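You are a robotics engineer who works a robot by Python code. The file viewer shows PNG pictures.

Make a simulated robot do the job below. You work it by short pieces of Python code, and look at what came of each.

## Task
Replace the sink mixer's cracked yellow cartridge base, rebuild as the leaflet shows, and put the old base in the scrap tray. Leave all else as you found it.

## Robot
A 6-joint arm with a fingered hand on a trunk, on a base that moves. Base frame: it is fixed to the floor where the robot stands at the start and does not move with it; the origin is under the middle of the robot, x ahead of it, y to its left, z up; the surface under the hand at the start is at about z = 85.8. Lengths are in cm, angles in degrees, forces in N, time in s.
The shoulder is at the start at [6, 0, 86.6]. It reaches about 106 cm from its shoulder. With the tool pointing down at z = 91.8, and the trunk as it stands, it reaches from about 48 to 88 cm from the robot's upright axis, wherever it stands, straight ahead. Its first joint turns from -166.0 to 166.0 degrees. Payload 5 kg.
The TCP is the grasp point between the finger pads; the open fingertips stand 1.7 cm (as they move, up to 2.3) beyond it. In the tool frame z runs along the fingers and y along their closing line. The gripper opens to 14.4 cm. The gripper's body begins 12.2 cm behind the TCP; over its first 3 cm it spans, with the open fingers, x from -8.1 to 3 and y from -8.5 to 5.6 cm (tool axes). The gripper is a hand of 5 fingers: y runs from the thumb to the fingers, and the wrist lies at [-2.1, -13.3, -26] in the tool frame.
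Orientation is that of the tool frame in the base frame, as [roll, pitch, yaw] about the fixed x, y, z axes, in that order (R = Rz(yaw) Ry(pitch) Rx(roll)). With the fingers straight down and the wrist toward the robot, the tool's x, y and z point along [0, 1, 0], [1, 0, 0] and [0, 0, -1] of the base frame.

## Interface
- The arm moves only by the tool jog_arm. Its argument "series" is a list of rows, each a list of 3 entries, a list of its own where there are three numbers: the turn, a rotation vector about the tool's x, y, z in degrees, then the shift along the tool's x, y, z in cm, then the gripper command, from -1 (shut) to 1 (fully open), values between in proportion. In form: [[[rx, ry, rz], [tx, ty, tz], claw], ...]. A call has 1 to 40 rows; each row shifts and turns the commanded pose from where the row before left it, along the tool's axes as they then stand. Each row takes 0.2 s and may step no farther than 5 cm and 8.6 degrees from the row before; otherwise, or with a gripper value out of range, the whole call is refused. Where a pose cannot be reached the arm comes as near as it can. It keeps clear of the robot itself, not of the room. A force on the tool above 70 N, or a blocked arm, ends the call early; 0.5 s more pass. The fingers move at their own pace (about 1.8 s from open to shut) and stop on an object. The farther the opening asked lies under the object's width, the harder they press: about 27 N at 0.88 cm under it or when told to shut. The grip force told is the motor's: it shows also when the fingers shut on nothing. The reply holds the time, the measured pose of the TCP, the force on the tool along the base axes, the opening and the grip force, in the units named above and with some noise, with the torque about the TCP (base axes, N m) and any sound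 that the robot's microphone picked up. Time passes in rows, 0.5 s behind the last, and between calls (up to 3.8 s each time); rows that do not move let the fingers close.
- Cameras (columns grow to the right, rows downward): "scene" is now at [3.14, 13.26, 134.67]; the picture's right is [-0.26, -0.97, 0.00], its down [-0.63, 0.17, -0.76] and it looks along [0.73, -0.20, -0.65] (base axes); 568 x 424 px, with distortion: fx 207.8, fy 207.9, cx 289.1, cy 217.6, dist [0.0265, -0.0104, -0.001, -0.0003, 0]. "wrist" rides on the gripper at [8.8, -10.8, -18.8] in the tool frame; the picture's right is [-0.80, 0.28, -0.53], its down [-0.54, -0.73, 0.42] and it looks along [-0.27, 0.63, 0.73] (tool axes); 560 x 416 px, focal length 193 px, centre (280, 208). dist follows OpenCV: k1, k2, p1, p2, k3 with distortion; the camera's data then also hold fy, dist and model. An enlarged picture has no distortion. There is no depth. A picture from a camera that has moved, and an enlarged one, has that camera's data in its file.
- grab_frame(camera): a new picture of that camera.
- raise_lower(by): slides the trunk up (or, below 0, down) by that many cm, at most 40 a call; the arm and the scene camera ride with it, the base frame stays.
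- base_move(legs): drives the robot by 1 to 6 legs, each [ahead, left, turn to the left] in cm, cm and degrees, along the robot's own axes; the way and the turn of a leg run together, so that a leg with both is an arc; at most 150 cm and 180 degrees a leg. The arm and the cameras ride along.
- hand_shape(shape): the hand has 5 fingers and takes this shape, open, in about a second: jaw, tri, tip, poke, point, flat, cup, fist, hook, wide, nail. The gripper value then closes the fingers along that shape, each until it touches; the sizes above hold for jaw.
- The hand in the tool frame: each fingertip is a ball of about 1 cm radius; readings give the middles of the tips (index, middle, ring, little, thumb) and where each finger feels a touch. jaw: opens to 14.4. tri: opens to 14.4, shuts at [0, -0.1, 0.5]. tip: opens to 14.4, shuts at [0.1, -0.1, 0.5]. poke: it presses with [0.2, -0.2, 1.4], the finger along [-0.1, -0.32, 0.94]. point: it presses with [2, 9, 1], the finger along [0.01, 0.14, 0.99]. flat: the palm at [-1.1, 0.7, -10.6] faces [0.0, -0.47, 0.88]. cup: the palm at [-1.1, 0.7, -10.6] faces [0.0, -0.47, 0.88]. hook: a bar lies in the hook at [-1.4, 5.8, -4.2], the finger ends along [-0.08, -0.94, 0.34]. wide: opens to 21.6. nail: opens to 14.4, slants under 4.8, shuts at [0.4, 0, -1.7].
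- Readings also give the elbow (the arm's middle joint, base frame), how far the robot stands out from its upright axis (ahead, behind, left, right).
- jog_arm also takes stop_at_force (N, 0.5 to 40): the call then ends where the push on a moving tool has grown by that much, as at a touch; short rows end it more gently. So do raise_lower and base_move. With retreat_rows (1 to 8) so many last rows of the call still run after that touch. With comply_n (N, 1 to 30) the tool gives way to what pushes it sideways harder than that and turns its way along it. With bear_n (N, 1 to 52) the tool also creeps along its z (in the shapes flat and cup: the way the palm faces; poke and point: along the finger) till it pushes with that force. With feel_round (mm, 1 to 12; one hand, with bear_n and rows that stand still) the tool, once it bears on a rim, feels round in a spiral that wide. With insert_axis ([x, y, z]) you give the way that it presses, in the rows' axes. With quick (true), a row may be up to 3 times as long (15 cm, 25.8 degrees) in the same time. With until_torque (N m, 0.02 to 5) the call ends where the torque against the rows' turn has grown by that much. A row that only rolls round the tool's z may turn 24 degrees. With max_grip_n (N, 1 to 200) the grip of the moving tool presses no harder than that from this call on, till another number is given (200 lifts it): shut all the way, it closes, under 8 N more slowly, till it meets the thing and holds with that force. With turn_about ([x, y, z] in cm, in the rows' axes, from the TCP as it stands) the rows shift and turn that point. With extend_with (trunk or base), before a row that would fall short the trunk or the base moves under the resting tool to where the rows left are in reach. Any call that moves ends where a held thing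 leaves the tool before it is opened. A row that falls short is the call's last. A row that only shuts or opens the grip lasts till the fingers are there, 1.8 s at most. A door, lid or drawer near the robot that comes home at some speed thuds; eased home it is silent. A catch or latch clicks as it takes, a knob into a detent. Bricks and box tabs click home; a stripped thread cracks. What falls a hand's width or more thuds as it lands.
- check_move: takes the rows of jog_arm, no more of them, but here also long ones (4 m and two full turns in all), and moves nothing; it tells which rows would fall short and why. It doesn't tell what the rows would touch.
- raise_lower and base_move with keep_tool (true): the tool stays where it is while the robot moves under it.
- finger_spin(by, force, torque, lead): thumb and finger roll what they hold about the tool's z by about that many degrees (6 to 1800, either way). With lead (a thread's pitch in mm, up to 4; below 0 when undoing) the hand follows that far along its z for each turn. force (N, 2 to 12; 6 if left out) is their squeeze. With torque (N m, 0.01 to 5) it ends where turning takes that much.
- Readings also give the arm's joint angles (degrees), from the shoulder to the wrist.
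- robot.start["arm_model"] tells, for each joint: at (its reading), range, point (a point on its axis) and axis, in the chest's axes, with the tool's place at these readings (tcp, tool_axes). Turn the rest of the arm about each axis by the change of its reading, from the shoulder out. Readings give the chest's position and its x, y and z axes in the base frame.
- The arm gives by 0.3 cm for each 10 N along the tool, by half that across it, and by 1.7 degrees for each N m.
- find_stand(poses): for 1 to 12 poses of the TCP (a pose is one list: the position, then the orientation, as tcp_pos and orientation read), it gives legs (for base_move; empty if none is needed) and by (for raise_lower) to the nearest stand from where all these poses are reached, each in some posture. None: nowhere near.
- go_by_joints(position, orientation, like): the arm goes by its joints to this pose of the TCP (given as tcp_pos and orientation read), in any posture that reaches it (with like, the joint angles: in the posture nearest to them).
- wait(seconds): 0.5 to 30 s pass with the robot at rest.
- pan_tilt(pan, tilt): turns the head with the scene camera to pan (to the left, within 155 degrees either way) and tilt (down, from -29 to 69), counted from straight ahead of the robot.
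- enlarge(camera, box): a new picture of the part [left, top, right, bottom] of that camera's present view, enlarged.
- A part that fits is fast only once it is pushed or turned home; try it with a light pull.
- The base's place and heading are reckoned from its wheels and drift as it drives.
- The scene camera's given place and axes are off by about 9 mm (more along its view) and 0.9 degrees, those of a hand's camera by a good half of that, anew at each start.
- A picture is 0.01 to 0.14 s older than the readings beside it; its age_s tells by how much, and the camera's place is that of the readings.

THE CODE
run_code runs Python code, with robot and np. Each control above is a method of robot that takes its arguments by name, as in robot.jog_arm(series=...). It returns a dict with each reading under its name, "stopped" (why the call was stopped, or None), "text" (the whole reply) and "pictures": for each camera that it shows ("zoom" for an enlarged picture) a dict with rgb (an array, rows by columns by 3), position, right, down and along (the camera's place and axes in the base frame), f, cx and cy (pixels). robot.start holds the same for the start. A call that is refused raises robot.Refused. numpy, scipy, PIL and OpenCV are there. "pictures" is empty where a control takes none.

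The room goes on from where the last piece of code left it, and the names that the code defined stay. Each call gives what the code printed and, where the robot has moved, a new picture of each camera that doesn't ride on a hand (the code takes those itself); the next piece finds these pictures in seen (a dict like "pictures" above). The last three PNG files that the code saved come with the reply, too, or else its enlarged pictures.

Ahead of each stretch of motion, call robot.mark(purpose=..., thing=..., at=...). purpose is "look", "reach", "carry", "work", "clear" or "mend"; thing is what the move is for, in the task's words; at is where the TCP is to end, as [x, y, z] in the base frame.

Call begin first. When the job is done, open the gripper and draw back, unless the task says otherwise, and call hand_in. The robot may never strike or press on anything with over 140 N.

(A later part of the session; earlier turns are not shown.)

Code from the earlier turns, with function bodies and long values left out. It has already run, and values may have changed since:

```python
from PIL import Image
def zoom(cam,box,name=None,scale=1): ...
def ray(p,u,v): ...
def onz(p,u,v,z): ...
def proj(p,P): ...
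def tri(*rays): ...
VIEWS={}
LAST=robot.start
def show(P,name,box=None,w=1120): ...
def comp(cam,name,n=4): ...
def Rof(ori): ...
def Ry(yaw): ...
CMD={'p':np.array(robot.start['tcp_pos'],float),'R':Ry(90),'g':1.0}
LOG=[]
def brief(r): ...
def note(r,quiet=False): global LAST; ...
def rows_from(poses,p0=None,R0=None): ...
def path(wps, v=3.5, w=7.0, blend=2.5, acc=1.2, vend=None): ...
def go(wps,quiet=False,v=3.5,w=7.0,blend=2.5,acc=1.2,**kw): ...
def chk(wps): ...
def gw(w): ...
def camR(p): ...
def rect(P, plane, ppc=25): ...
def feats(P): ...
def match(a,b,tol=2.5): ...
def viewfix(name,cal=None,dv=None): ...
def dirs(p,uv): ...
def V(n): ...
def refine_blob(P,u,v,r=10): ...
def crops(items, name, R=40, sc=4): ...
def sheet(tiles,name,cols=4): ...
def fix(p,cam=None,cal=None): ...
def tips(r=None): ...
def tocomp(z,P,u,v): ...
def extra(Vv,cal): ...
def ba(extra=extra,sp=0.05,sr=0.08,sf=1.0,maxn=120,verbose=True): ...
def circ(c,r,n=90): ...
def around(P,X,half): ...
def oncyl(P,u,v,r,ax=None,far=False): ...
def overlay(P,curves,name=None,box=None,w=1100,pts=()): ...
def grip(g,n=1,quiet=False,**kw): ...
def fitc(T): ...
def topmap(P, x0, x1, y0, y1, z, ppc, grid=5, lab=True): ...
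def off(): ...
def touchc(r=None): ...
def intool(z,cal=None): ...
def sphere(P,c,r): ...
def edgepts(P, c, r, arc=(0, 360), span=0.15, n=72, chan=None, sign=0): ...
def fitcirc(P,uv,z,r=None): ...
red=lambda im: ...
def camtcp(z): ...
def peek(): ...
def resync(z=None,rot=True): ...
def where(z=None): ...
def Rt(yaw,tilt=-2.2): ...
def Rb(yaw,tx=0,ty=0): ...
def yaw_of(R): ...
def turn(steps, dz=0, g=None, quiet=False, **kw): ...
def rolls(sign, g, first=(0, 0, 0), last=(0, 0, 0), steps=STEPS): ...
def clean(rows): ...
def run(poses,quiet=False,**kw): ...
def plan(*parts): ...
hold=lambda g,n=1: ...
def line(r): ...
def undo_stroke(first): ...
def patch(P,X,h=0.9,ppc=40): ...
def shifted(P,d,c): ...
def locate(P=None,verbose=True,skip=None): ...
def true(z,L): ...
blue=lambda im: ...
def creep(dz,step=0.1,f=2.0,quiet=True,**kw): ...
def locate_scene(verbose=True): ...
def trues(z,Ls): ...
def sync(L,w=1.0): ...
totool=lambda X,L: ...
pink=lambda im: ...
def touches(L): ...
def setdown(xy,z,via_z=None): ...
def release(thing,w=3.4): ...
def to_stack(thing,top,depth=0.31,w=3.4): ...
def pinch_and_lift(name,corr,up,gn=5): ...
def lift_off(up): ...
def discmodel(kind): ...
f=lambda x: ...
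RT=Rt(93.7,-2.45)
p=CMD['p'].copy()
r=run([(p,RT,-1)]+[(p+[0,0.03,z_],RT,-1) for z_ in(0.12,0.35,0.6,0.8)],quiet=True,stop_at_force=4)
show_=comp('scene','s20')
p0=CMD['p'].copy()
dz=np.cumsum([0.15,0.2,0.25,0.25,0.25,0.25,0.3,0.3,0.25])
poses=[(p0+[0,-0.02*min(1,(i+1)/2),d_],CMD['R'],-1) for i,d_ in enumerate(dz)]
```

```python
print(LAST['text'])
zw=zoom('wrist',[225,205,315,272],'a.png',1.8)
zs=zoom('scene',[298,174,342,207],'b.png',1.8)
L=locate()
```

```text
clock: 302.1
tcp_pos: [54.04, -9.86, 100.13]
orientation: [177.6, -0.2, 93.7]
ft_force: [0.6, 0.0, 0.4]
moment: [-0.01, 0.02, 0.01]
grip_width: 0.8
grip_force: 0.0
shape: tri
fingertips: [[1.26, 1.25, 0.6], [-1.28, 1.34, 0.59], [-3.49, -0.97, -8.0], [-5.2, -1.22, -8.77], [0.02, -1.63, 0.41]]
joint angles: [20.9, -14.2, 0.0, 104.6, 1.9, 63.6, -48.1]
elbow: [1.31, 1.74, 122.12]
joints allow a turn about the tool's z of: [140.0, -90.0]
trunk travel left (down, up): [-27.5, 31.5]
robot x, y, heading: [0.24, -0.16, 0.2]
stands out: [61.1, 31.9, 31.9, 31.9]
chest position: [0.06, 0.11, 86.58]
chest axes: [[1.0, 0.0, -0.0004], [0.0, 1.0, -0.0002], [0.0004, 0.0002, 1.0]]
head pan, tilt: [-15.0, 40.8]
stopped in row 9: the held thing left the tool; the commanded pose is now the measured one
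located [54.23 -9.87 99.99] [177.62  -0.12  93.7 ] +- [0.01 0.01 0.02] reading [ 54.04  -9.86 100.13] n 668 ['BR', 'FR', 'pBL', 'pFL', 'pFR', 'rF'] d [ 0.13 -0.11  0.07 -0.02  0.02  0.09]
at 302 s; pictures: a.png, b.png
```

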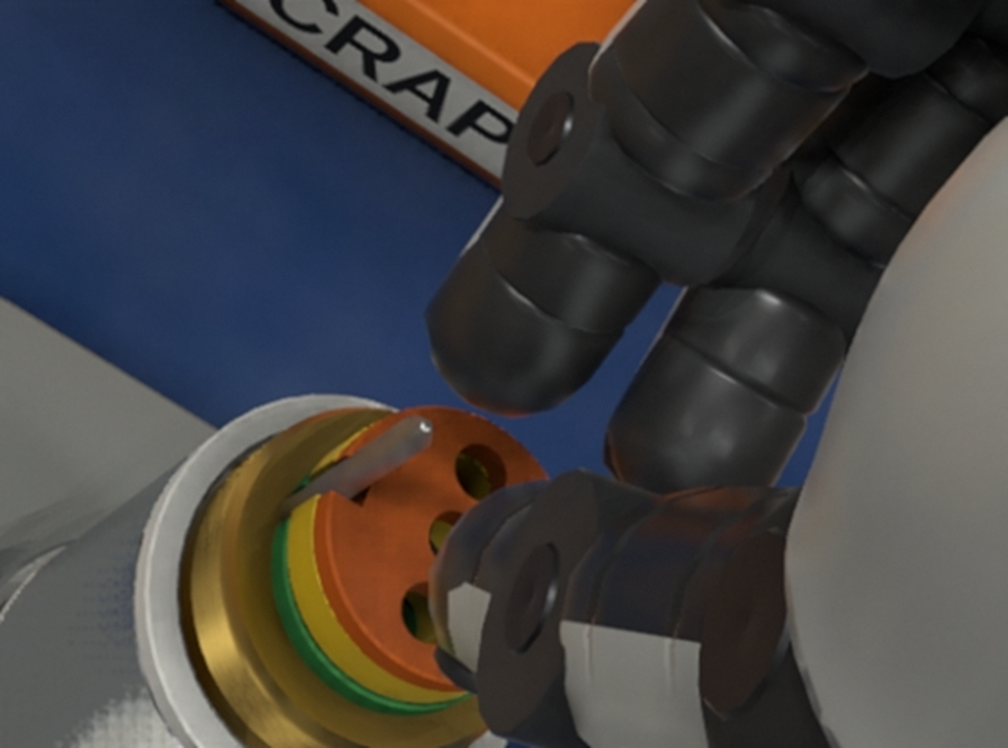

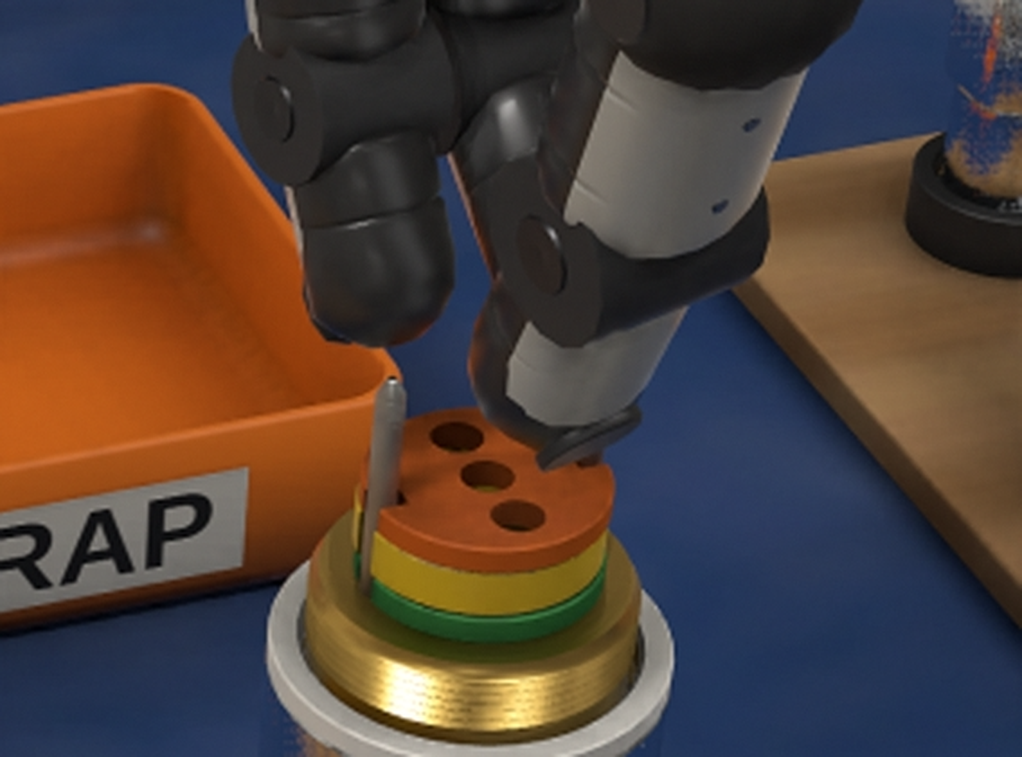

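```python
for r in LOG[-14:]:
    ft_=np.array(r['fingertips'])
    print(r['clock'],r['shape'],r['tcp_pos'],r['orientation'],'F',r['ft_force'],'w',r['grip_width'],r['grip_force'],ft_[[0,1,4]].tolist(),[l for l in r['text'].split('\n') if l.startswith('touch')])
print()
A=[(r['grip_width'],r['grip_force'],*np.array(r['fingertips'])[[0,1,4]].ravel()) for r in LOG if r.get('shape')=='tri' and r['grip_width']<7]
A=np.array(sorted(A));np.set_printoptions(linewidth=200,suppress=True,precision=2);print(A)
print(LAST.keys())
```

```text
277.2 nail [54.27, -9.97, 99.27] [-179.9, -0.3, 93.6] F [0.2, -0.2, 0.0] w 4.37 0.0 [[0.16, 3.25, -1.62], [-1.12, -0.47, -6.7], [0.2, -3.53, -1.81]] []
279.3 nail [54.26, -10.71, 96.67] [-179.9, 11.7, 102.0] F [0.2, 0.7, 0.8] w 4.39 0.1 [[0.16, 3.25, -1.62], [-1.12, -0.47, -6.7], [0.15, -3.37, -1.8]] []
281.0 nail [54.26, -10.7, 96.68] [-180.0, 11.8, 102.1] F [0.2, -0.1, -0.5] w 2.79 6.3 [[0.29, 2.4, -1.57], [-1.29, -0.65, -7.67], [0.32, -2.61, -1.75]] ['touch: [[0.34, 1.59, -1.63], -, -, -, [0.37, -1.72, -1.77]]']
282.9 nail [54.29, -10.86, 99.66] [-180.0, 11.8, 102.1] F [0.3, -0.2, 0.8] w 2.77 6.0 [[0.36, 2.28, -1.58], [-1.27, -0.33, -8.35], [0.32, -2.61, -1.75]] ['touch: [[0.42, 1.62, -1.63], -, -, -, [0.4, -1.72, -1.67]]']
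286.2 nail [59.45, 8.31, 85.63] [-179.9, 0.2, 105.9] F [0.2, 0.1, -1.5] w 2.76 5.8 [[0.36, 2.28, -1.58], [-1.27, -0.33, -8.35], [0.32, -2.61, -1.75]] ['touch: [[0.42, 1.63, -1.52], -, -, -, [0.46, -1.72, -1.77]]']
288.1 nail [59.6, 8.35, 85.38] [-179.9, 0.2, 105.9] F [-0.3, -0.5, 0.5] w 2.77 6.0 [[0.36, 2.28, -1.58], [-1.27, -0.33, -8.35], [0.32, -2.61, -1.75]] ['touch: [[0.5, 1.64, -1.51], -, -, -, [0.38, -1.76, -1.79]]']
289.6 nail [59.61, 8.35, 85.4] [-179.9, 0.2, 105.9] F [-1.1, -0.3, 0.1] w 4.2 0.0 [[0.23, 3.2, -1.58], [-1.24, -0.51, -6.81], [0.32, -3.1, -1.78]] []
292.6 nail [54.04, -9.77, 102.1] [177.5, -0.2, 93.7] F [0.5, -0.1, 0.9] w 10.8 0.1 [[0.0, 6.38, 0.58], [-1.31, -0.52, -6.69], [-0.01, -6.56, 0.36]] []
293.4 tri [54.04, -9.76, 102.1] [177.5, -0.1, 93.7] F [0.2, 0.3, -0.6] w 13.44 0.1 [[1.16, 8.2, 0.5], [-1.31, 7.45, 0.68], [-0.01, -8.18, 0.33]] []
295.8 tri [54.01, -9.78, 99.57] [177.5, -0.1, 93.7] F [0.7, -0.3, -0.4] w 3.85 0.0 [[1.2, 2.89, 0.61], [-1.18, 2.92, 0.51], [-0.05, -3.11, 0.44]] []
297.3 tri [54.21, -9.87, 97.34] [177.5, -0.1, 93.7] F [-0.7, 0.0, -0.1] w 3.41 0.2 [[1.12, 2.67, 0.56], [-1.24, 2.8, 0.55], [0.01, -2.82, 0.43]] []
298.7 tri [54.1, -9.91, 97.38] [177.5, -0.1, 93.7] F [-0.3, -0.5, 0.4] w 2.37 3.6 [[1.28, 2.21, 0.54], [-1.15, 2.08, 0.61], [0.03, -2.63, 0.47]] ['touch: [[0.94, 1.38, 0.53], [-0.84, 1.39, 0.59], -, -, [0.12, -1.58, 0.55]]']
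299.9 tri [54.09, -9.8, 98.05] [177.6, -0.1, 93.7] F [0.1, -0.2, -0.2] w 2.38 3.3 [[1.28, 2.21, 0.54], [-1.15, 2.08, 0.61], [0.03, -2.63, 0.47]] ['touch: [[0.93, 1.41, 0.7], [-0.72, 1.35, 0.61], -, -, [0.15, -1.62, 0.57]]']
302.1 tri [54.04, -9.86, 100.13] [177.6, -0.2, 93.7] F [0.6, 0.0, 0.4] w 0.8 0.0 [[1.26, 1.25, 0.6], [-1.28, 1.34, 0.59], [0.02, -1.63, 0.41]] []

[[ 0.8   0.    1.26  1.25  0.6  -1.28  1.34  0.59  0.02 -1.63  0.41]
 [ 1.7   7.8   1.21  1.77  0.5  -1.16  2.    0.64 -0.04 -2.03  0.35]
 [ 1.7   8.2   1.21  1.77  0.5  -1.16  2.    0.64 -0.04 -2.03  0.35]
 [ 1.88  3.7   1.21  1.77  0.5  -1.27  2.01  0.63  0.01 -2.03  0.39]
 [ 2.02  3.9   1.21  1.77  0.5  -1.27  2.01  0.63  0.01 -2.02  0.43]
 [ 2.37  3.6   1.28  2.21  0.54 -1.15  2.08  0.61  0.03 -2.63  0.47]
 [ 2.38  3.3   1.28  2.21  0.54 -1.15  2.08  0.61  0.03 -2.63  0.47]
 [ 2.46  7.4   1.21  2.12  0.49 -1.25  2.21  0.58 -0.05 -2.34  0.3 ]
 [ 2.59  6.7   1.29  2.25  0.53 -1.27  2.35  0.58 -0.05 -2.34  0.3 ]
 [ 3.1   8.9   1.27  2.37  0.62 -1.23  2.34  0.56  0.12 -2.81  0.47]
 [ 3.1   9.1   1.27  2.37  0.62 -1.23  2.34  0.56 -0.01 -2.77  0.37]
 [ 3.11  8.8   1.26  2.5   0.62 -1.2   2.43  0.46 -0.03 -2.76  0.46]
 [ 3.11  9.3   1.26  2.5   0.62 -1.21  2.43  0.59 -0.03 -2.76  0.46]
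 [ 3.11  9.7   1.26  2.5   0.62 -1.21  2.43  0.59 -0.03 -2.76  0.46]
 [ 3.41  0.2   1.12  2.67  0.56 -1.24  2.8   0.55  0.01 -2.82  0.43]
 [ 3.8   0.1   1.2   2.93  0.65 -1.16  3.01  0.65 -0.05 -2.97  0.38]
 [ 3.85  0.    1.2   2.89  0.61 -1.18  2.92  0.51 -0.05 -3.11  0.44]
 [ 4.   19.7   1.17  2.76  0.5  -1.19  3.    0.52  0.02 -3.25  0.38]
 [ 4.   20.    1.17  2.76  0.5  -1.19  3.    0.52  0.03 -3.21  0.43]
 [ 4.15 15.7   1.32  3.14  0.58 -1.13  2.97  0.49 -0.05 -3.55  0.41]
 [ 4.15 20.    1.27  2.84  0.48 -1.19  3.    0.52  0.02 -3.32  0.46]
 [ 4.21 15.7   1.32  3.14  0.58 -1.13  2.97  0.49 -0.05 -3.55  0.41]
 [ 4.21 16.1   1.32  3.14  0.58 -1.13  2.97  0.49 -0.05 -3.55  0.41]
 [ 4.22 15.9   1.32  3.14  0.58 -1.26  3.03  0.52 -0.03 -3.48  0.37]
 [ 4.27 19.9   1.27  2.84  0.48 -1.19  3.    0.52  0.02 -3.32  0.46]
 [ 4.27 26.6   1.22  3.12  0.66 -1.35  3.    0.52 -0.04 -3.45  0.39]
 [ 4.27 26.9   1.33  3.07  0.55 -1.35  3.    0.52 -0.04 -3.45  0.39]
 [ 4.32 16.4   1.25  3.12  0.63 -1.19  3.2   0.59  0.07 -3.47  0.37]
 [ 4.34 26.1   1.24  3.12  0.45 -1.35  3.    0.52  0.04 -3.48  0.37]
 [ 4.38 16.4   1.34  3.15  0.6  -1.32  3.15  0.65 -0.03 -3.48  0.37]
 [ 4.38 16.4   1.34  3.15  0.6  -1.31  3.2   0.59 -0.03 -3.48  0.37]
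 [ 4.4  15.6   1.3   3.17  0.6  -1.22  3.2   0.64  0.05 -3.55  0.42]
 [ 4.47 15.3   1.18  3.05  0.57 -1.2   3.17  0.6  -0.01 -3.53  0.4 ]
 [ 4.48 15.2   1.18  3.05  0.57 -1.2   3.17  0.6  -0.01 -3.53  0.4 ]
 [ 4.49 15.5   1.18  3.05  0.57 -1.2   3.17  0.6  -0.01 -3.53  0.4 ]
 [ 4.51 16.1   1.3   3.17  0.6  -1.24  3.27  0.59  0.05 -3.51  0.38]
 [ 4.53 14.9   1.33  3.11  0.58 -1.2   3.17  0.6  -0.01 -3.53  0.4 ]
 [ 4.55 16.3   1.34  3.15  0.6  -1.3   3.15  0.51 -0.09 -3.46  0.45]
 [ 4.56 26.4   1.2   3.21  0.59 -1.35  3.    0.52 -0.01 -3.59  0.35]
 [ 4.59  0.    1.24  3.22  0.46 -1.24  3.31  0.56  0.03 -3.4   0.4 ]
 [ 4.59 16.    1.34  3.15  0.6  -1.22  3.27  0.52 -0.09 -3.46  0.45]
 [ 4.6   0.1   1.19  3.41  0.59 -1.19  3.33  0.58 -0.13 -3.5   0.4 ]
 [ 4.6  16.6   1.26  3.36  0.49 -1.2   3.33  0.51  0.14 -3.35  0.41]
 [ 4.71  0.    1.19  2.99  0.49 -1.2   3.08  0.48 -0.05 -3.5   0.39]
 [ 4.76  0.1   1.2   3.27  0.66 -1.32  3.26  0.49 -0.04 -3.53  0.37]
 [ 5.01  0.2   1.16  3.38  0.59 -1.21  3.51  0.56  0.05 -3.54  0.36]
 [ 5.26  0.1   1.15  3.58  0.58 -1.34  3.62  0.61  0.04 -3.81  0.34]
 [ 5.77  0.    1.22  3.9   0.57 -1.09  3.89  0.44 -0.02 -3.9   0.33]
 [ 5.96  0.1   1.25  4.12  0.61 -1.17  4.    0.54  0.02 -4.24  0.44]
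 [ 6.26  0.1   1.35  4.13  0.61 -1.17  4.06  0.58  0.05 -4.42  0.44]
 [ 6.34  0.    1.25  4.11  0.64 -1.22  4.2   0.52 -0.04 -4.3   0.41]
 [ 6.39  0.2   1.13  4.18  0.56 -1.22  4.22  0.55  0.04 -4.25  0.37]
 [ 6.4   0.    1.11  4.22  0.56 -1.16  4.17  0.44 -0.01 -4.34  0.31]
 [ 6.87  0.    1.29  4.42  0.55 -1.27  4.52  0.61  0.05 -4.58  0.39]]
dict_keys(['stopped', 'text', 'clock', 'tcp_pos', 'orientation', 'ft_force', 'moment', 'grip_width', 'grip_force', 'shape', 'fingertips', 'joint angles', 'elbow', "joints allow a turn about the tool's z of", 'trunk travel left (down, up)', 'robot x, y, heading', 'stands out', 'chest position', 'chest axes', 'head pan, tilt', 'stopped in row 9', 'pictures'])
at 302 s; pictures: none, as the robot has not moved
```

```python
CMD['p']=L['p'].copy();CMD['R']=RT;CMD['g']=gw(0.8)
print((RT.inv()*L['R']).as_rotvec(degrees=True))
tgt=np.array([54.22,-9.85,97.05])
robot.mark(purpose='mend',thing='orange seal',at=tgt.tolist())
ps=path([((54.22,-9.85,99.6),RT,gw(3.6)),(tgt,RT,None)],v=0.6,acc=0.25,blend=0.1)
r=run(ps,quiet=True,stop_at_force=4);line(r)
L=locate()
zw=zoom('wrist',[235,205,315,265],'a.png',1.8)
zs=zoom('scene',[298,174,342,207],'b.png',1.8)
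```

```text
[0.07 0.12 0.01]
304.3 [54.07, -9.7, 97.15] [177.6, -0.2, 93.7] F [-0.4, -0.4, -1.3] mean None M [0.03, 0.0, 0.01] w 3.35 0.0 None None
located [54.17 -9.83 97.01] [177.62  -0.11  93.67] +- [0.01 0.01 0.02] reading [54.07 -9.7  97.15] n 458 ['BR', 'FR', 'pBL', 'pFL', 'pFR', 'rF'] d [ 0.05 -0.05 -0.04 -0.03  0.05 -0.01]
at 304 s; pictures: scene, a.png, b.png
```

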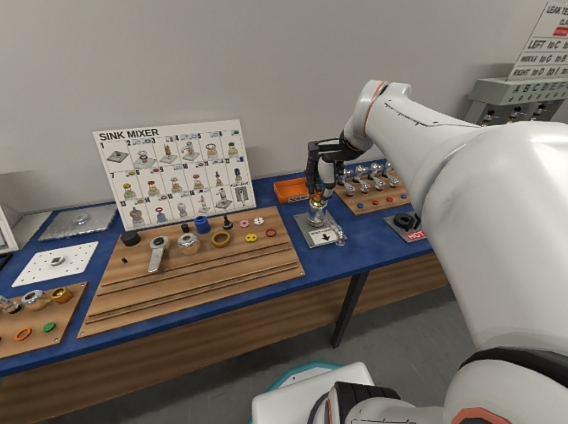

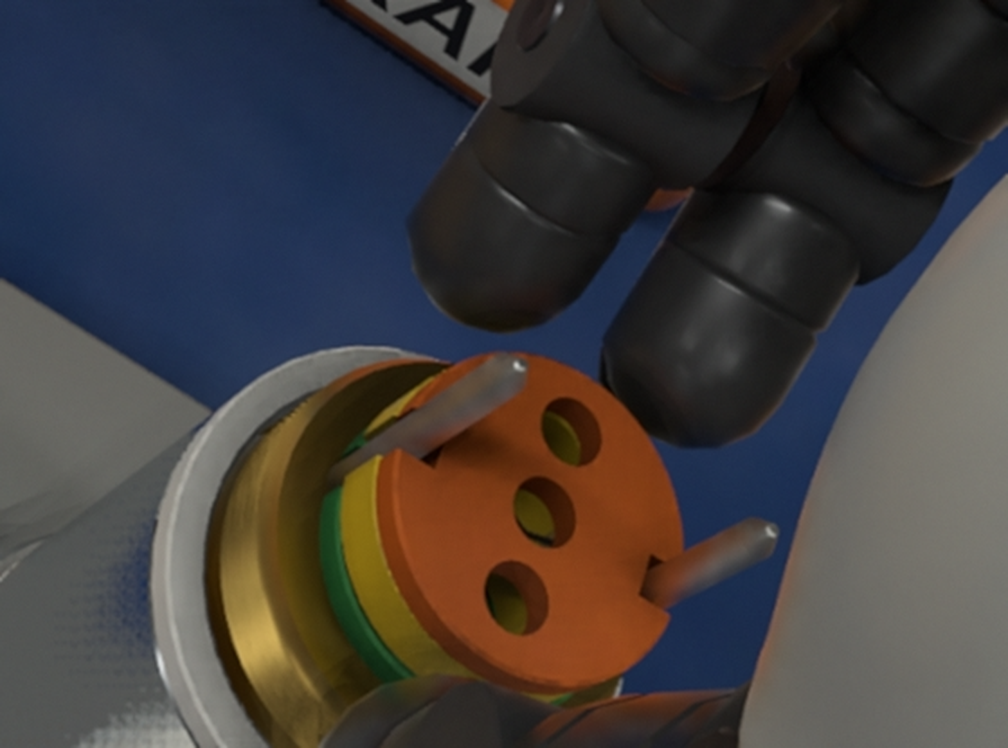

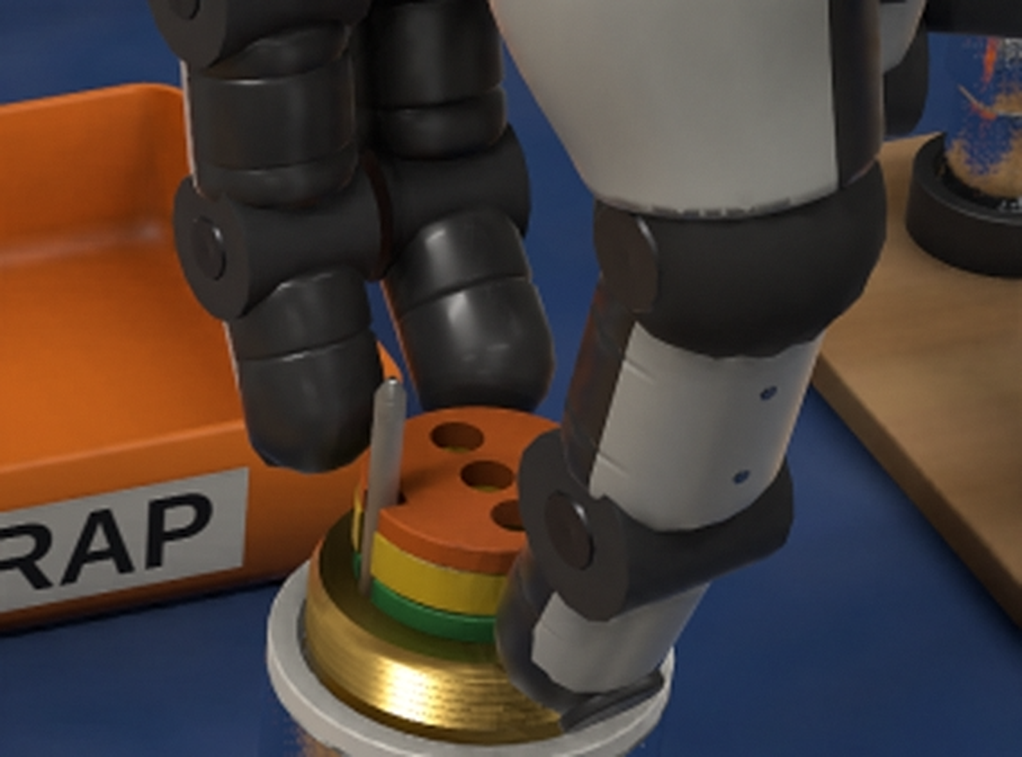

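```python
Ls=locate_scene()
Pw=true(zw,L);Ps=trues(zs,Ls)
# hole centres of the top face
hw=np.array([(571,432),(545,512),(517,598)])/1.8;hs=np.array([(457,436),(488,475),(519,516)])/1.8
def fitmodel(views,kind,x0,parts=(1,),fixtilt=True):
    pass
for a,b in zip(hw,hs): print(tri(ray(Pw,*a),ray(Ps,*b)))
for a,b in [((519,366),(392,381))]: print('pin',tri(ray(Pw,*(np.array(a)/1.8)),ray(Ps,*(np.array(b)/1.8))))
# pad balls drawn from the model
tp=np.array([[1.22,2.75,0.57],[-1.22,2.78,0.56],[0,-2.85,0.38]]);W=L['p']+L['R'].apply(tp);print(W)
def sil(P,c,r):
    d=c-P['position'];D=np.linalg.norm(d);d/=D;a=np.cross(d,[0,0,1.]);a/=np.linalg.norm(a);b=np.cross(d,a);t=np.linspace(0,2*np.pi,50)
    return c-d*r*r/D+r*np.sqrt(1-r*r/D/D)*(np.outer(np.cos(t),a)+np.outer(np.sin(t),b))
for P,n in((Pw,'a.png'),(Ps,'b.png')):
    overlay(P,[np.vstack([sil(P,c,0.9) for c in W]),circ((54.24,-9.85,96.81),1.67),circ((54.24,-9.85,96.45),1.67),circ((54.24,-9.85,95.74),1.67)],n)
```

```text
scene located [ 0.02 -0.    0.01 -0.03 -0.    0.  ] 1090 ['BR', 'FR', 'rF', 'FL']
(array([55.18, -9.8 , 96.89]), [0.0017811795939282052, 0.0017811795939365954])
(array([54.26, -9.88, 96.86]), [0.003479587549182675, 0.003479587549193581])
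(array([53.32, -9.95, 96.83]), [0.0002735047417187257, 0.00027350474170586355])
pin (array([54.2 , -8.4 , 98.61]), [0.0015078505003739073, 0.0015078505003677015])
[[ 56.86  -8.43  96.56]
 [ 57.04 -10.86  96.57]
 [ 51.34 -10.01  96.51]]
at 304 s; pictures: a.png, b.png
```

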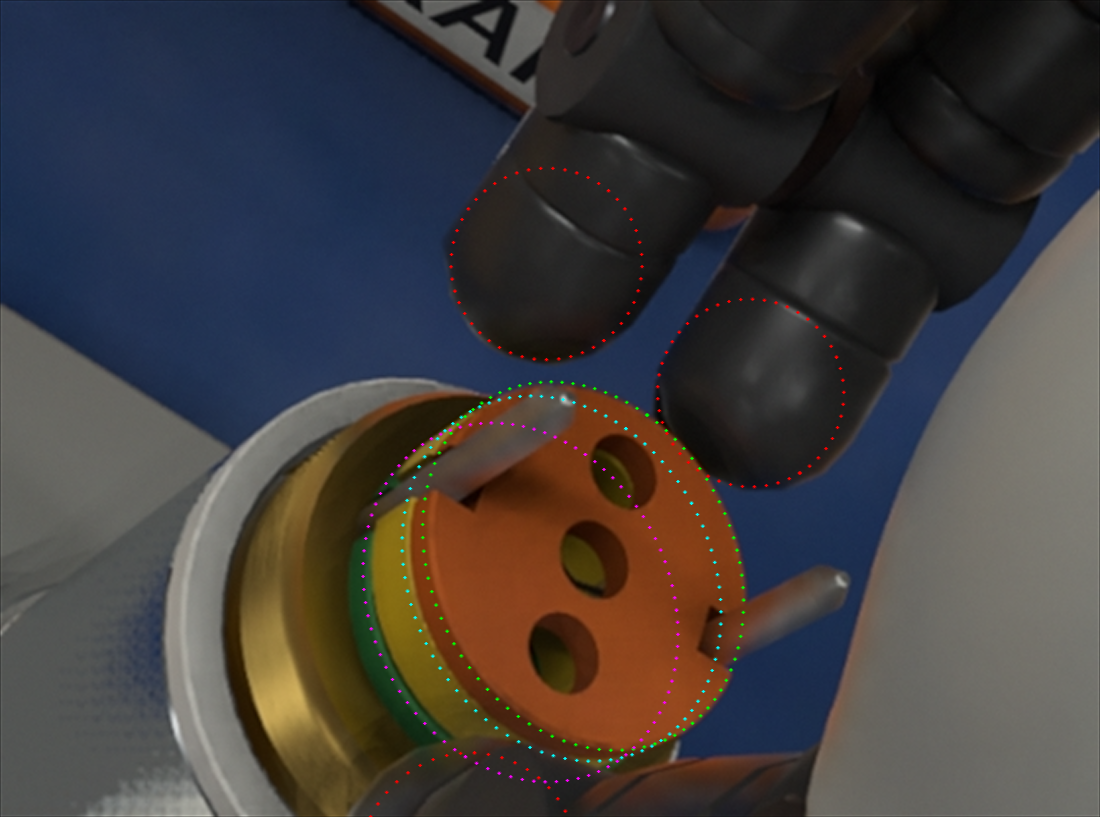

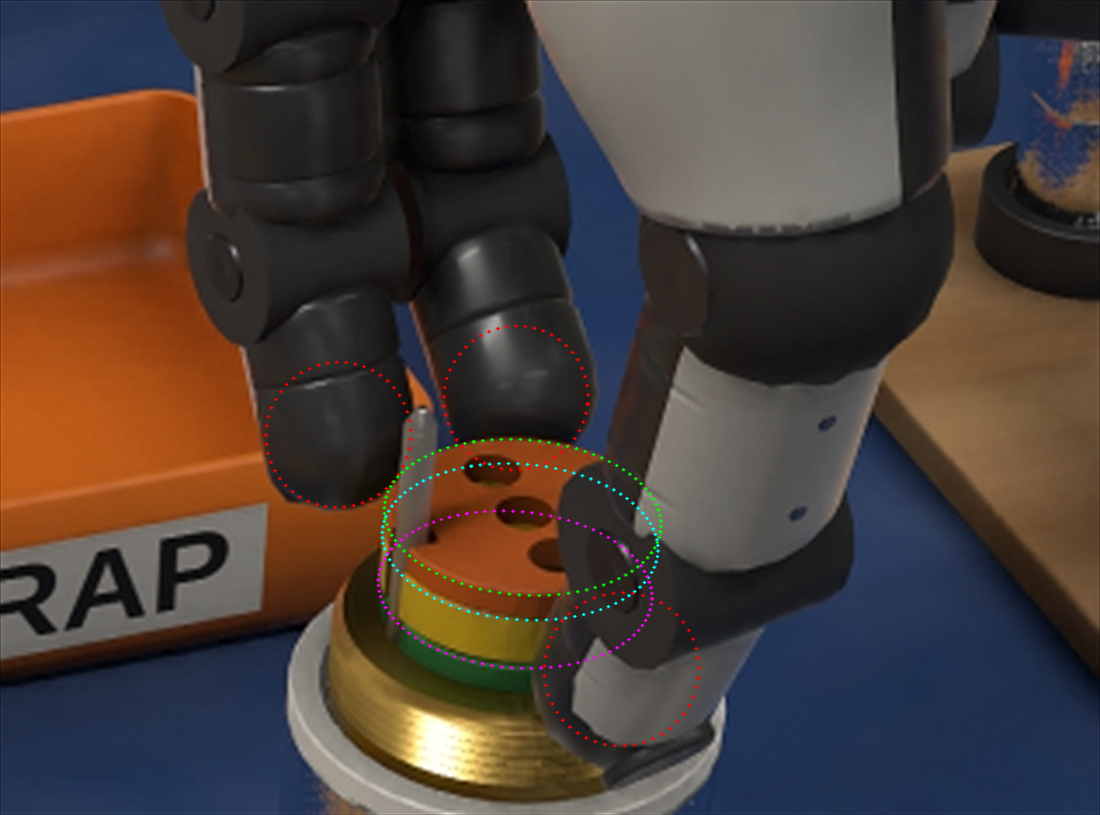

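```python
d=np.array([54.23,-9.86,97.09])-L['p'];print(d)
robot.mark(purpose='reach',thing='orange seal',at=[54.23,-9.86,97.09])
p0=CMD['p']+d
r=run([(p0,RT,CMD['g']),(p0,RT,-1)],quiet=True,max_grip_n=6);line(r);print([l for l in r['text'].split('\n') if l.startswith(('touch','finger'))])
L=locate()
zw=zoom('wrist',[235,205,315,265],'a.png',1.8)
zs=zoom('scene',[298,174,342,207],'b.png',1.8)
```

```text
[ 0.06 -0.03  0.08]
305.6 [54.11, -9.86, 97.08] [177.6, -0.2, 93.7] F [0.2, -0.7, 1.1] mean None M [0.02, -0.04, -0.02] w 2.12 4.0 None None
['fingertips: [[1.38, 2.02, 0.69], [-1.24, 1.94, 0.63], [-3.55, -1.0, -8.19], [-5.12, -1.17, -8.98], [0.01, -2.62, 0.53]]', 'touch: [[0.9, 1.32, 0.69], [-0.7, 1.31, 0.65], -, -, [0.05, -1.78, 0.55]]']
located [54.31 -9.92 97.11] [177.61  -0.11  93.67] +- [0.01 0.01 0.02] reading [54.11 -9.86 97.08] n 458 ['BR', 'FR', 'pBL', 'pFL', 'pFR', 'rF'] d [ 0.13 -0.09 -0.09  0.05  0.03  0.07]
at 306 s; pictures: scene, a.png, b.png
```

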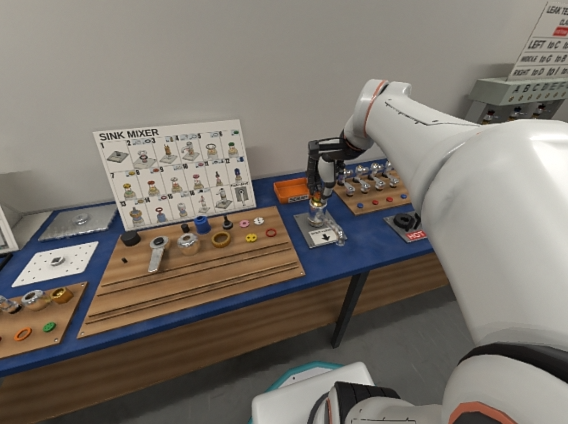

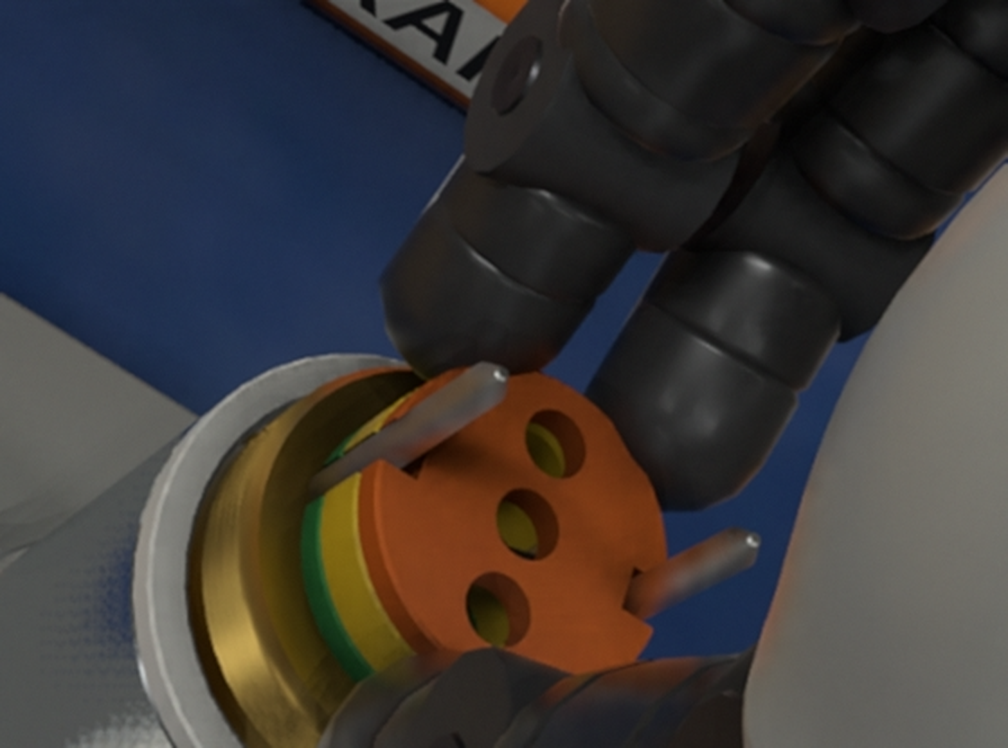

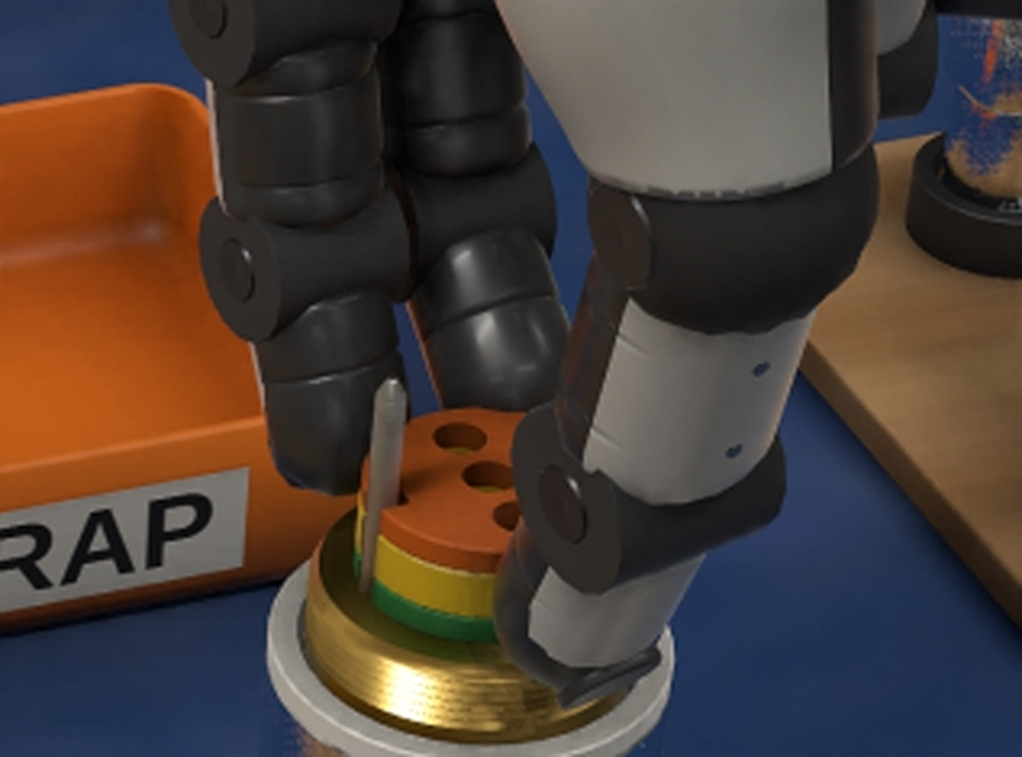

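```python
robot.mark(purpose='carry',thing='orange seal',at=[54.27,-9.9,100.2])
p0=CMD['p'].copy()
poses=[(p0+[-0.01*(i+1),0,d_],RT,-1) for i,d_ in enumerate(np.cumsum([0.1,0.2,0.25,0.25,0.2]))]
r=run(poses,quiet=True,max_grip_n=6);line(r)
def tch(r=None): print([l for l in (r or LAST)['text'].split('\n') if l.startswith(('touch','finger'))])
tch()
L=locate()
zw=zoom('wrist',[235,205,315,265],'a.png',1.8)
zs=zoom('scene',[298,174,342,207],'b.png',1.8)
```

```text
306.9 [54.17, -9.84, 98.09] [177.6, -0.1, 93.7] F [3.4, 1.1, -2.0] mean None M [-0.03, -0.01, 0.0] w 2.27 6.5 None None
['fingertips: [[1.38, 2.02, 0.69], [-1.22, 2.05, 0.43], [-3.64, -0.6, -9.32], [-5.34, -0.78, -9.9], [0.05, -2.55, 0.38]]', 'touch: [[1.03, 1.34, 0.61], [-0.79, 1.32, 0.57], -, -, [0.1, -1.71, 0.45]]']
located [54.2  -9.94 98.06] [177.6   -0.06  93.68] +- [0.01 0.01 0.02] reading [54.17 -9.84 98.09] n 478 ['BR', 'FR', 'pBL', 'pFL', 'pFR', 'rF'] d [0.16 0.04 0.03 0.02 0.02 0.02]
at 307 s; pictures: scene, a.png, b.png
```

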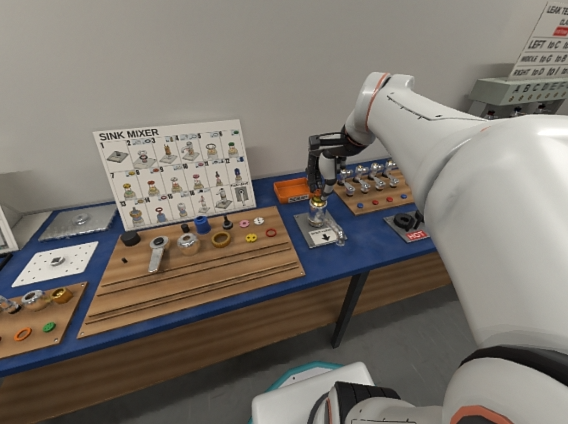

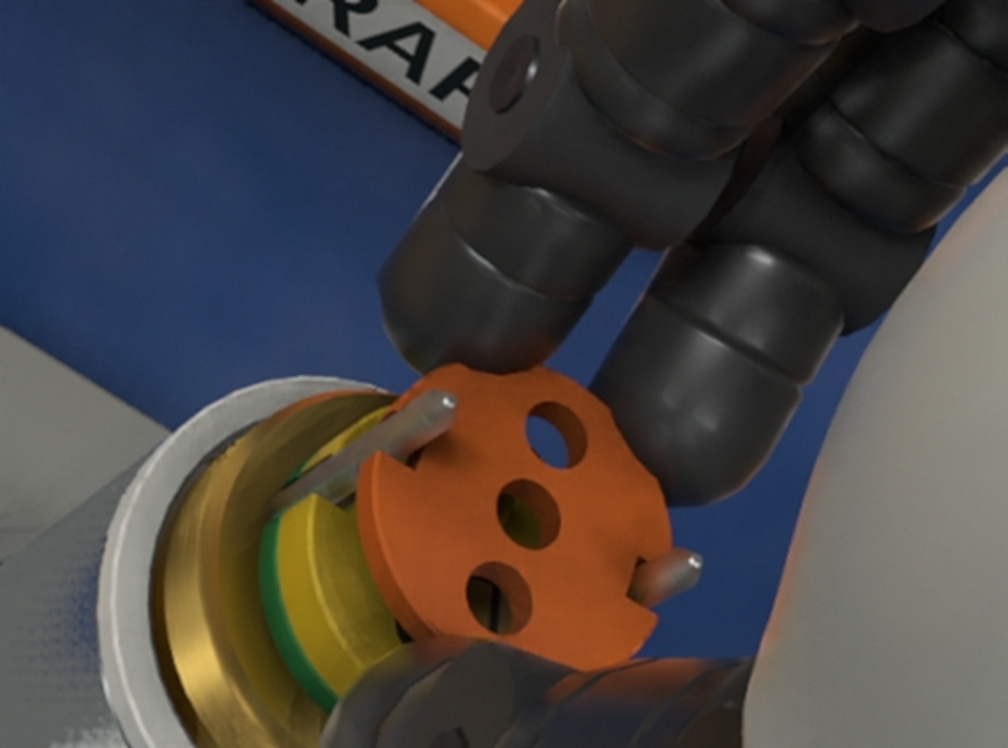

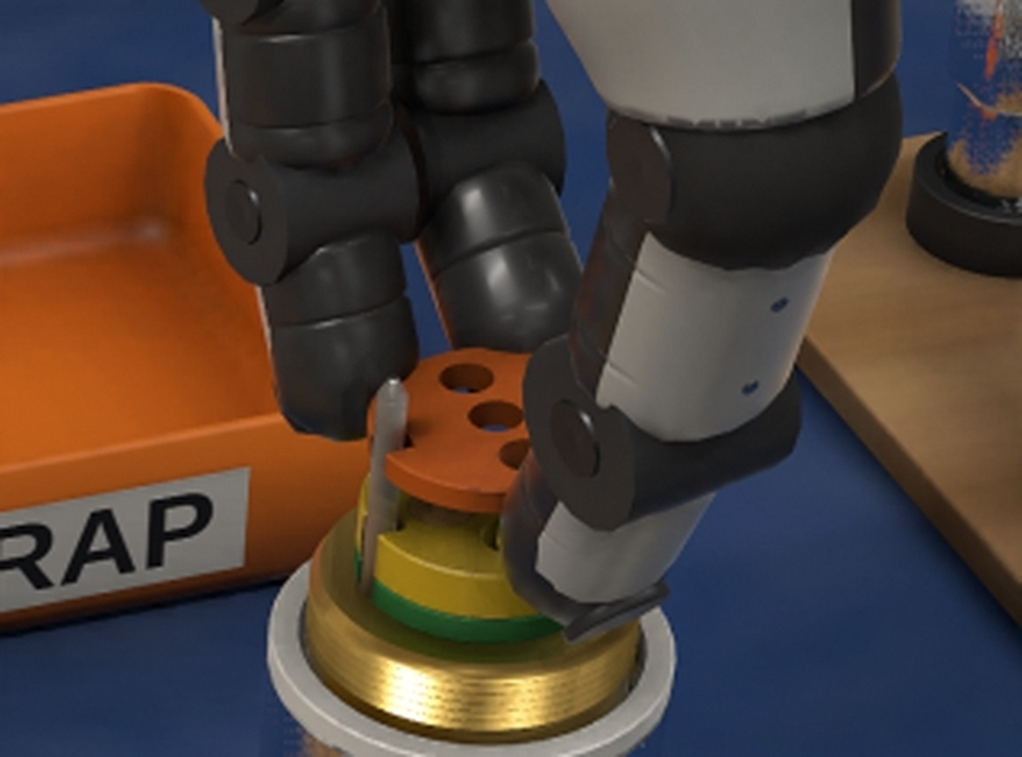

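```python
p0=CMD['p'].copy()+[0.11,0.05,0]
poses=[(p0+[0,0,d_],RT,-1) for i,d_ in enumerate(np.cumsum([0.0,0.1,0.2,0.2]))]
r=run(poses,quiet=True,max_grip_n=6);line(r);tch()
L=locate()
zw=zoom('wrist',[235,205,315,265],'a.png',1.8)
zs=zoom('scene',[298,174,342,207],'b.png',1.8)
```

```text
308.1 [54.12, -9.71, 98.54] [177.6, -0.1, 93.7] F [2.0, -0.6, -1.0] mean None M [0.01, 0.03, 0.02] w 2.29 6.0 None None
['fingertips: [[1.38, 2.02, 0.69], [-1.18, 1.99, 0.56], [-3.64, -0.6, -9.32], [-5.34, -0.78, -9.9], [0.02, -2.56, 0.43]]', 'touch: [[0.92, 1.28, 0.63], [-0.91, 1.23, 0.49], -, -, [0.12, -1.69, 0.49]]']
located [54.24 -9.84 98.5 ] [177.53  -0.09  93.68] +- [0.01 0.01 0.02] reading [54.12 -9.71 98.54] n 538 ['BR', 'FR', 'pBL', 'pFL', 'pFR', 'rF'] d [ 0.18 -0.1   0.04 -0.05 -0.05  0.04]
at 308 s; pictures: scene, a.png, b.png
```

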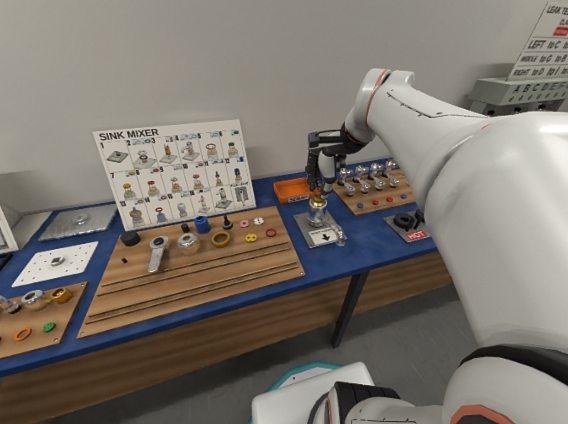

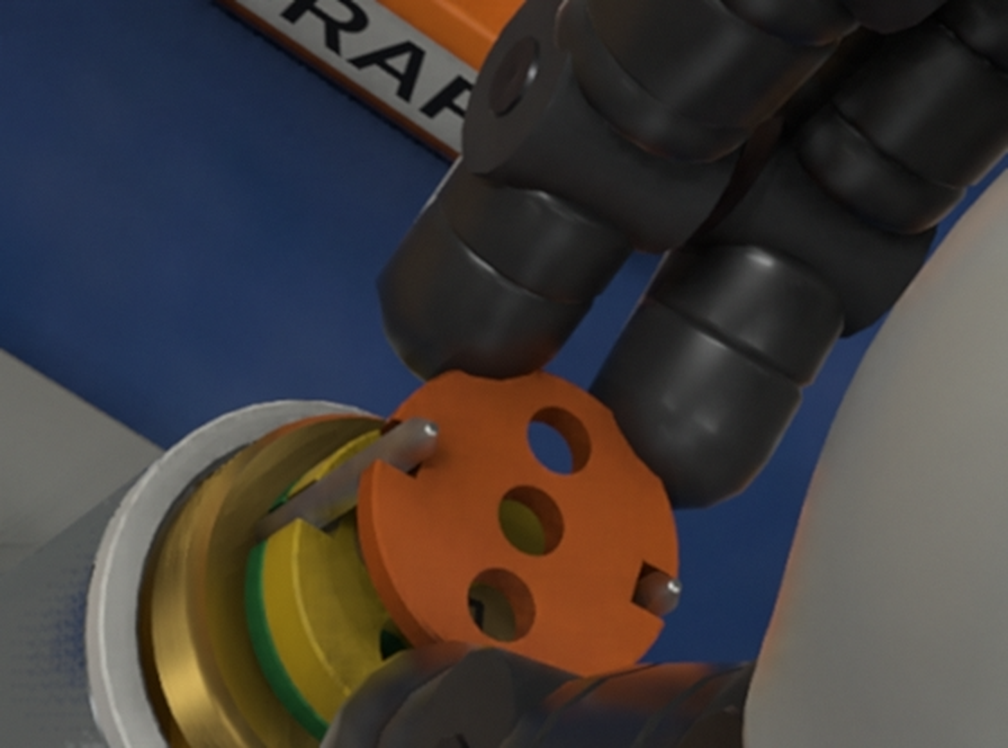

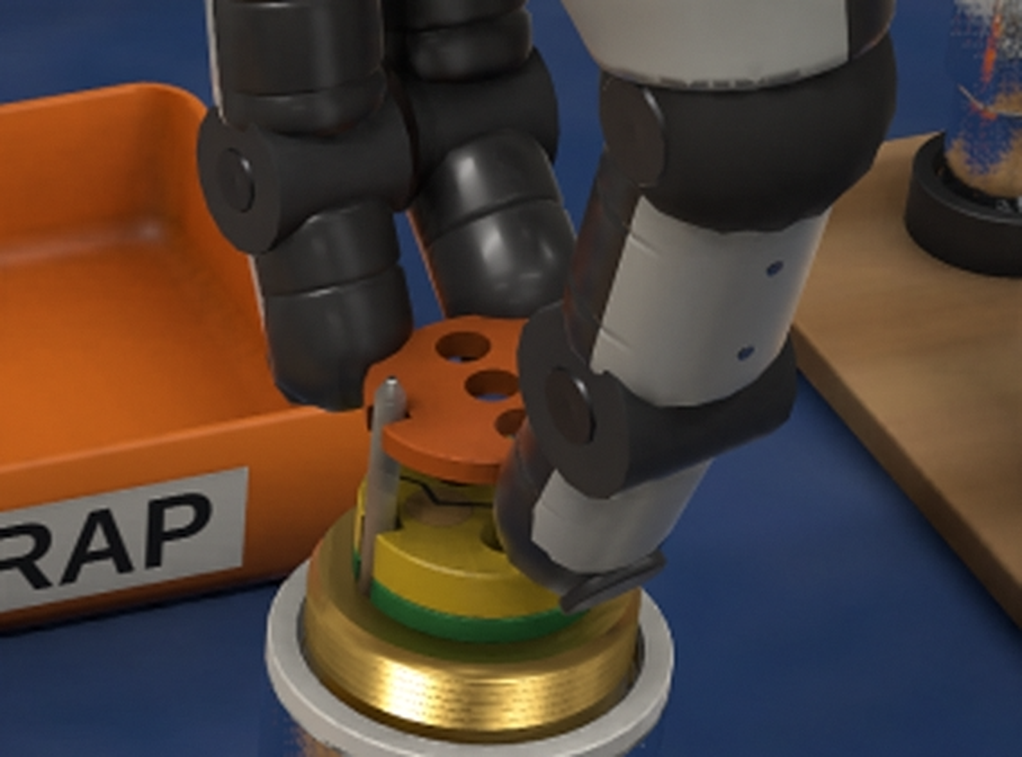

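```python
Ls=locate_scene()
zp=zoom('scene',[160,208,215,249],'a.png',1.8);Pp=trues(zp,Ls)
print(VIEWS.keys())
ims=[]
for k_ in VIEWS:
    P=VIEWS[k_]
    if P['cam']=='wrist' and not k_.startswith('tmp'):
        u=proj(fix(P),[61.3,31.8,88.4])[0];print(k_,u,P['position'])
overlay(Pp,[circ((61.3,31.8,88.4),1.0),circ((61.3,31.8,85.8),1.0)],'a.png')
```

```text
scene located [-0.01 -0.02  0.02 -0.03 -0.    0.  ] 1092 ['BR', 'FR', 'pBL', 'rF', 'FL']
dict_keys(['w0', 's0', 'w1', 's1', 'w2', 's2', 'w3', 'w4', 'w5', 'w6', 'tmp', 'tmps', 's20'])
w0 [857.92 797.9 ] [ 38.38  30.85 125.55]
w1 [830.48 659.66] [ 37.77   8.51 128.9 ]
w2 [1058.15  570.73] [ 41.8  -17.2  128.43]
w3 [1097.15  514.91] [ 42.06 -16.95 121.8 ]
w4 [675.06 401.23] [ 40.22  -8.24 125.63]
w5 [-6054.7  17950.95] [ 64.54  -0.83 114.78]
w6 [661.94 375.94] [ 40.33  -8.21 123.93]
at 308 s; pictures: a.png
```

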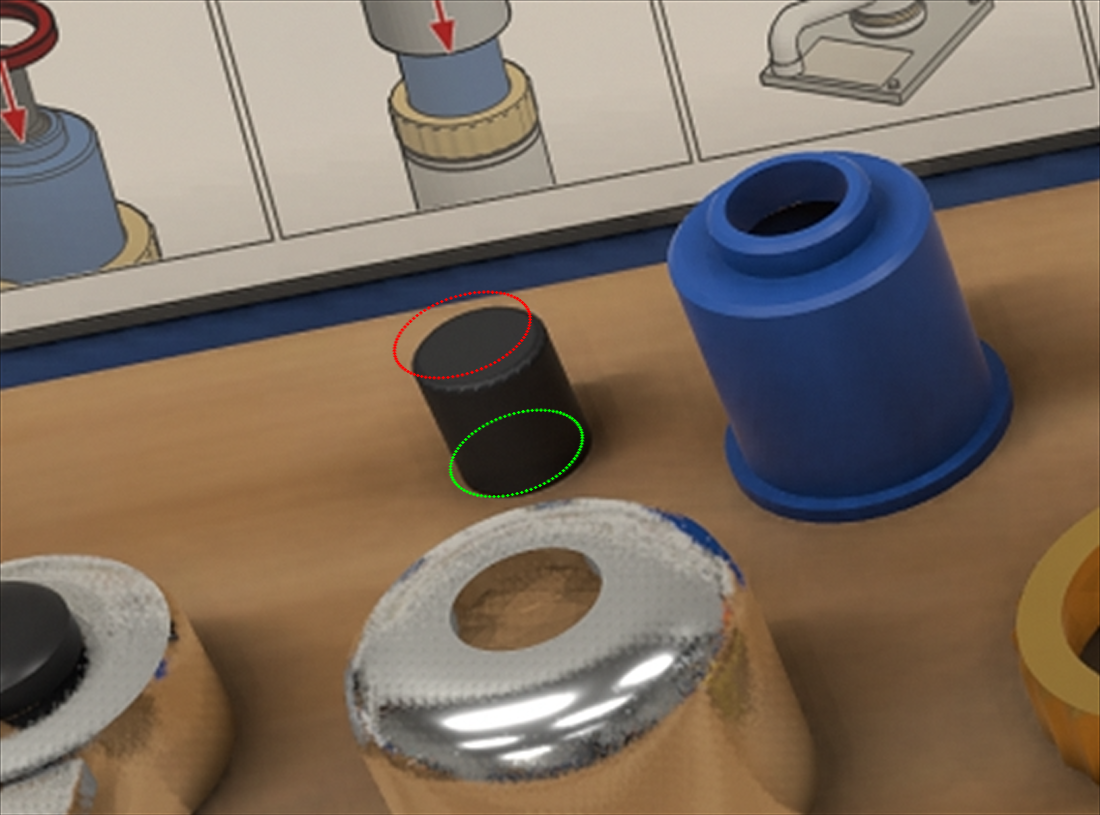

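```python
Pa=fix(VIEWS['w0']);Pb=fix(VIEWS['w1'])
ims=[]
C=(61.35,31.68,88.15)
for P in(Pa,Pb,Pp):
    u=proj(P,[61.35,31.68,87.2])[0];s=P['f']/np.linalg.norm(P['position']-[61.3,31.7,87])*2.2
    ims.append(overlay(P,[circ(C,1.0,40),circ((C[0],C[1],85.8),1.0,40)],None,box=(u[0]-s,u[1]-s,u[0]+s,u[1]+s),w=500))
Image.fromarray(np.hstack(ims)).save('a.png')
```

```text
at 308 s; pictures: a.png
```

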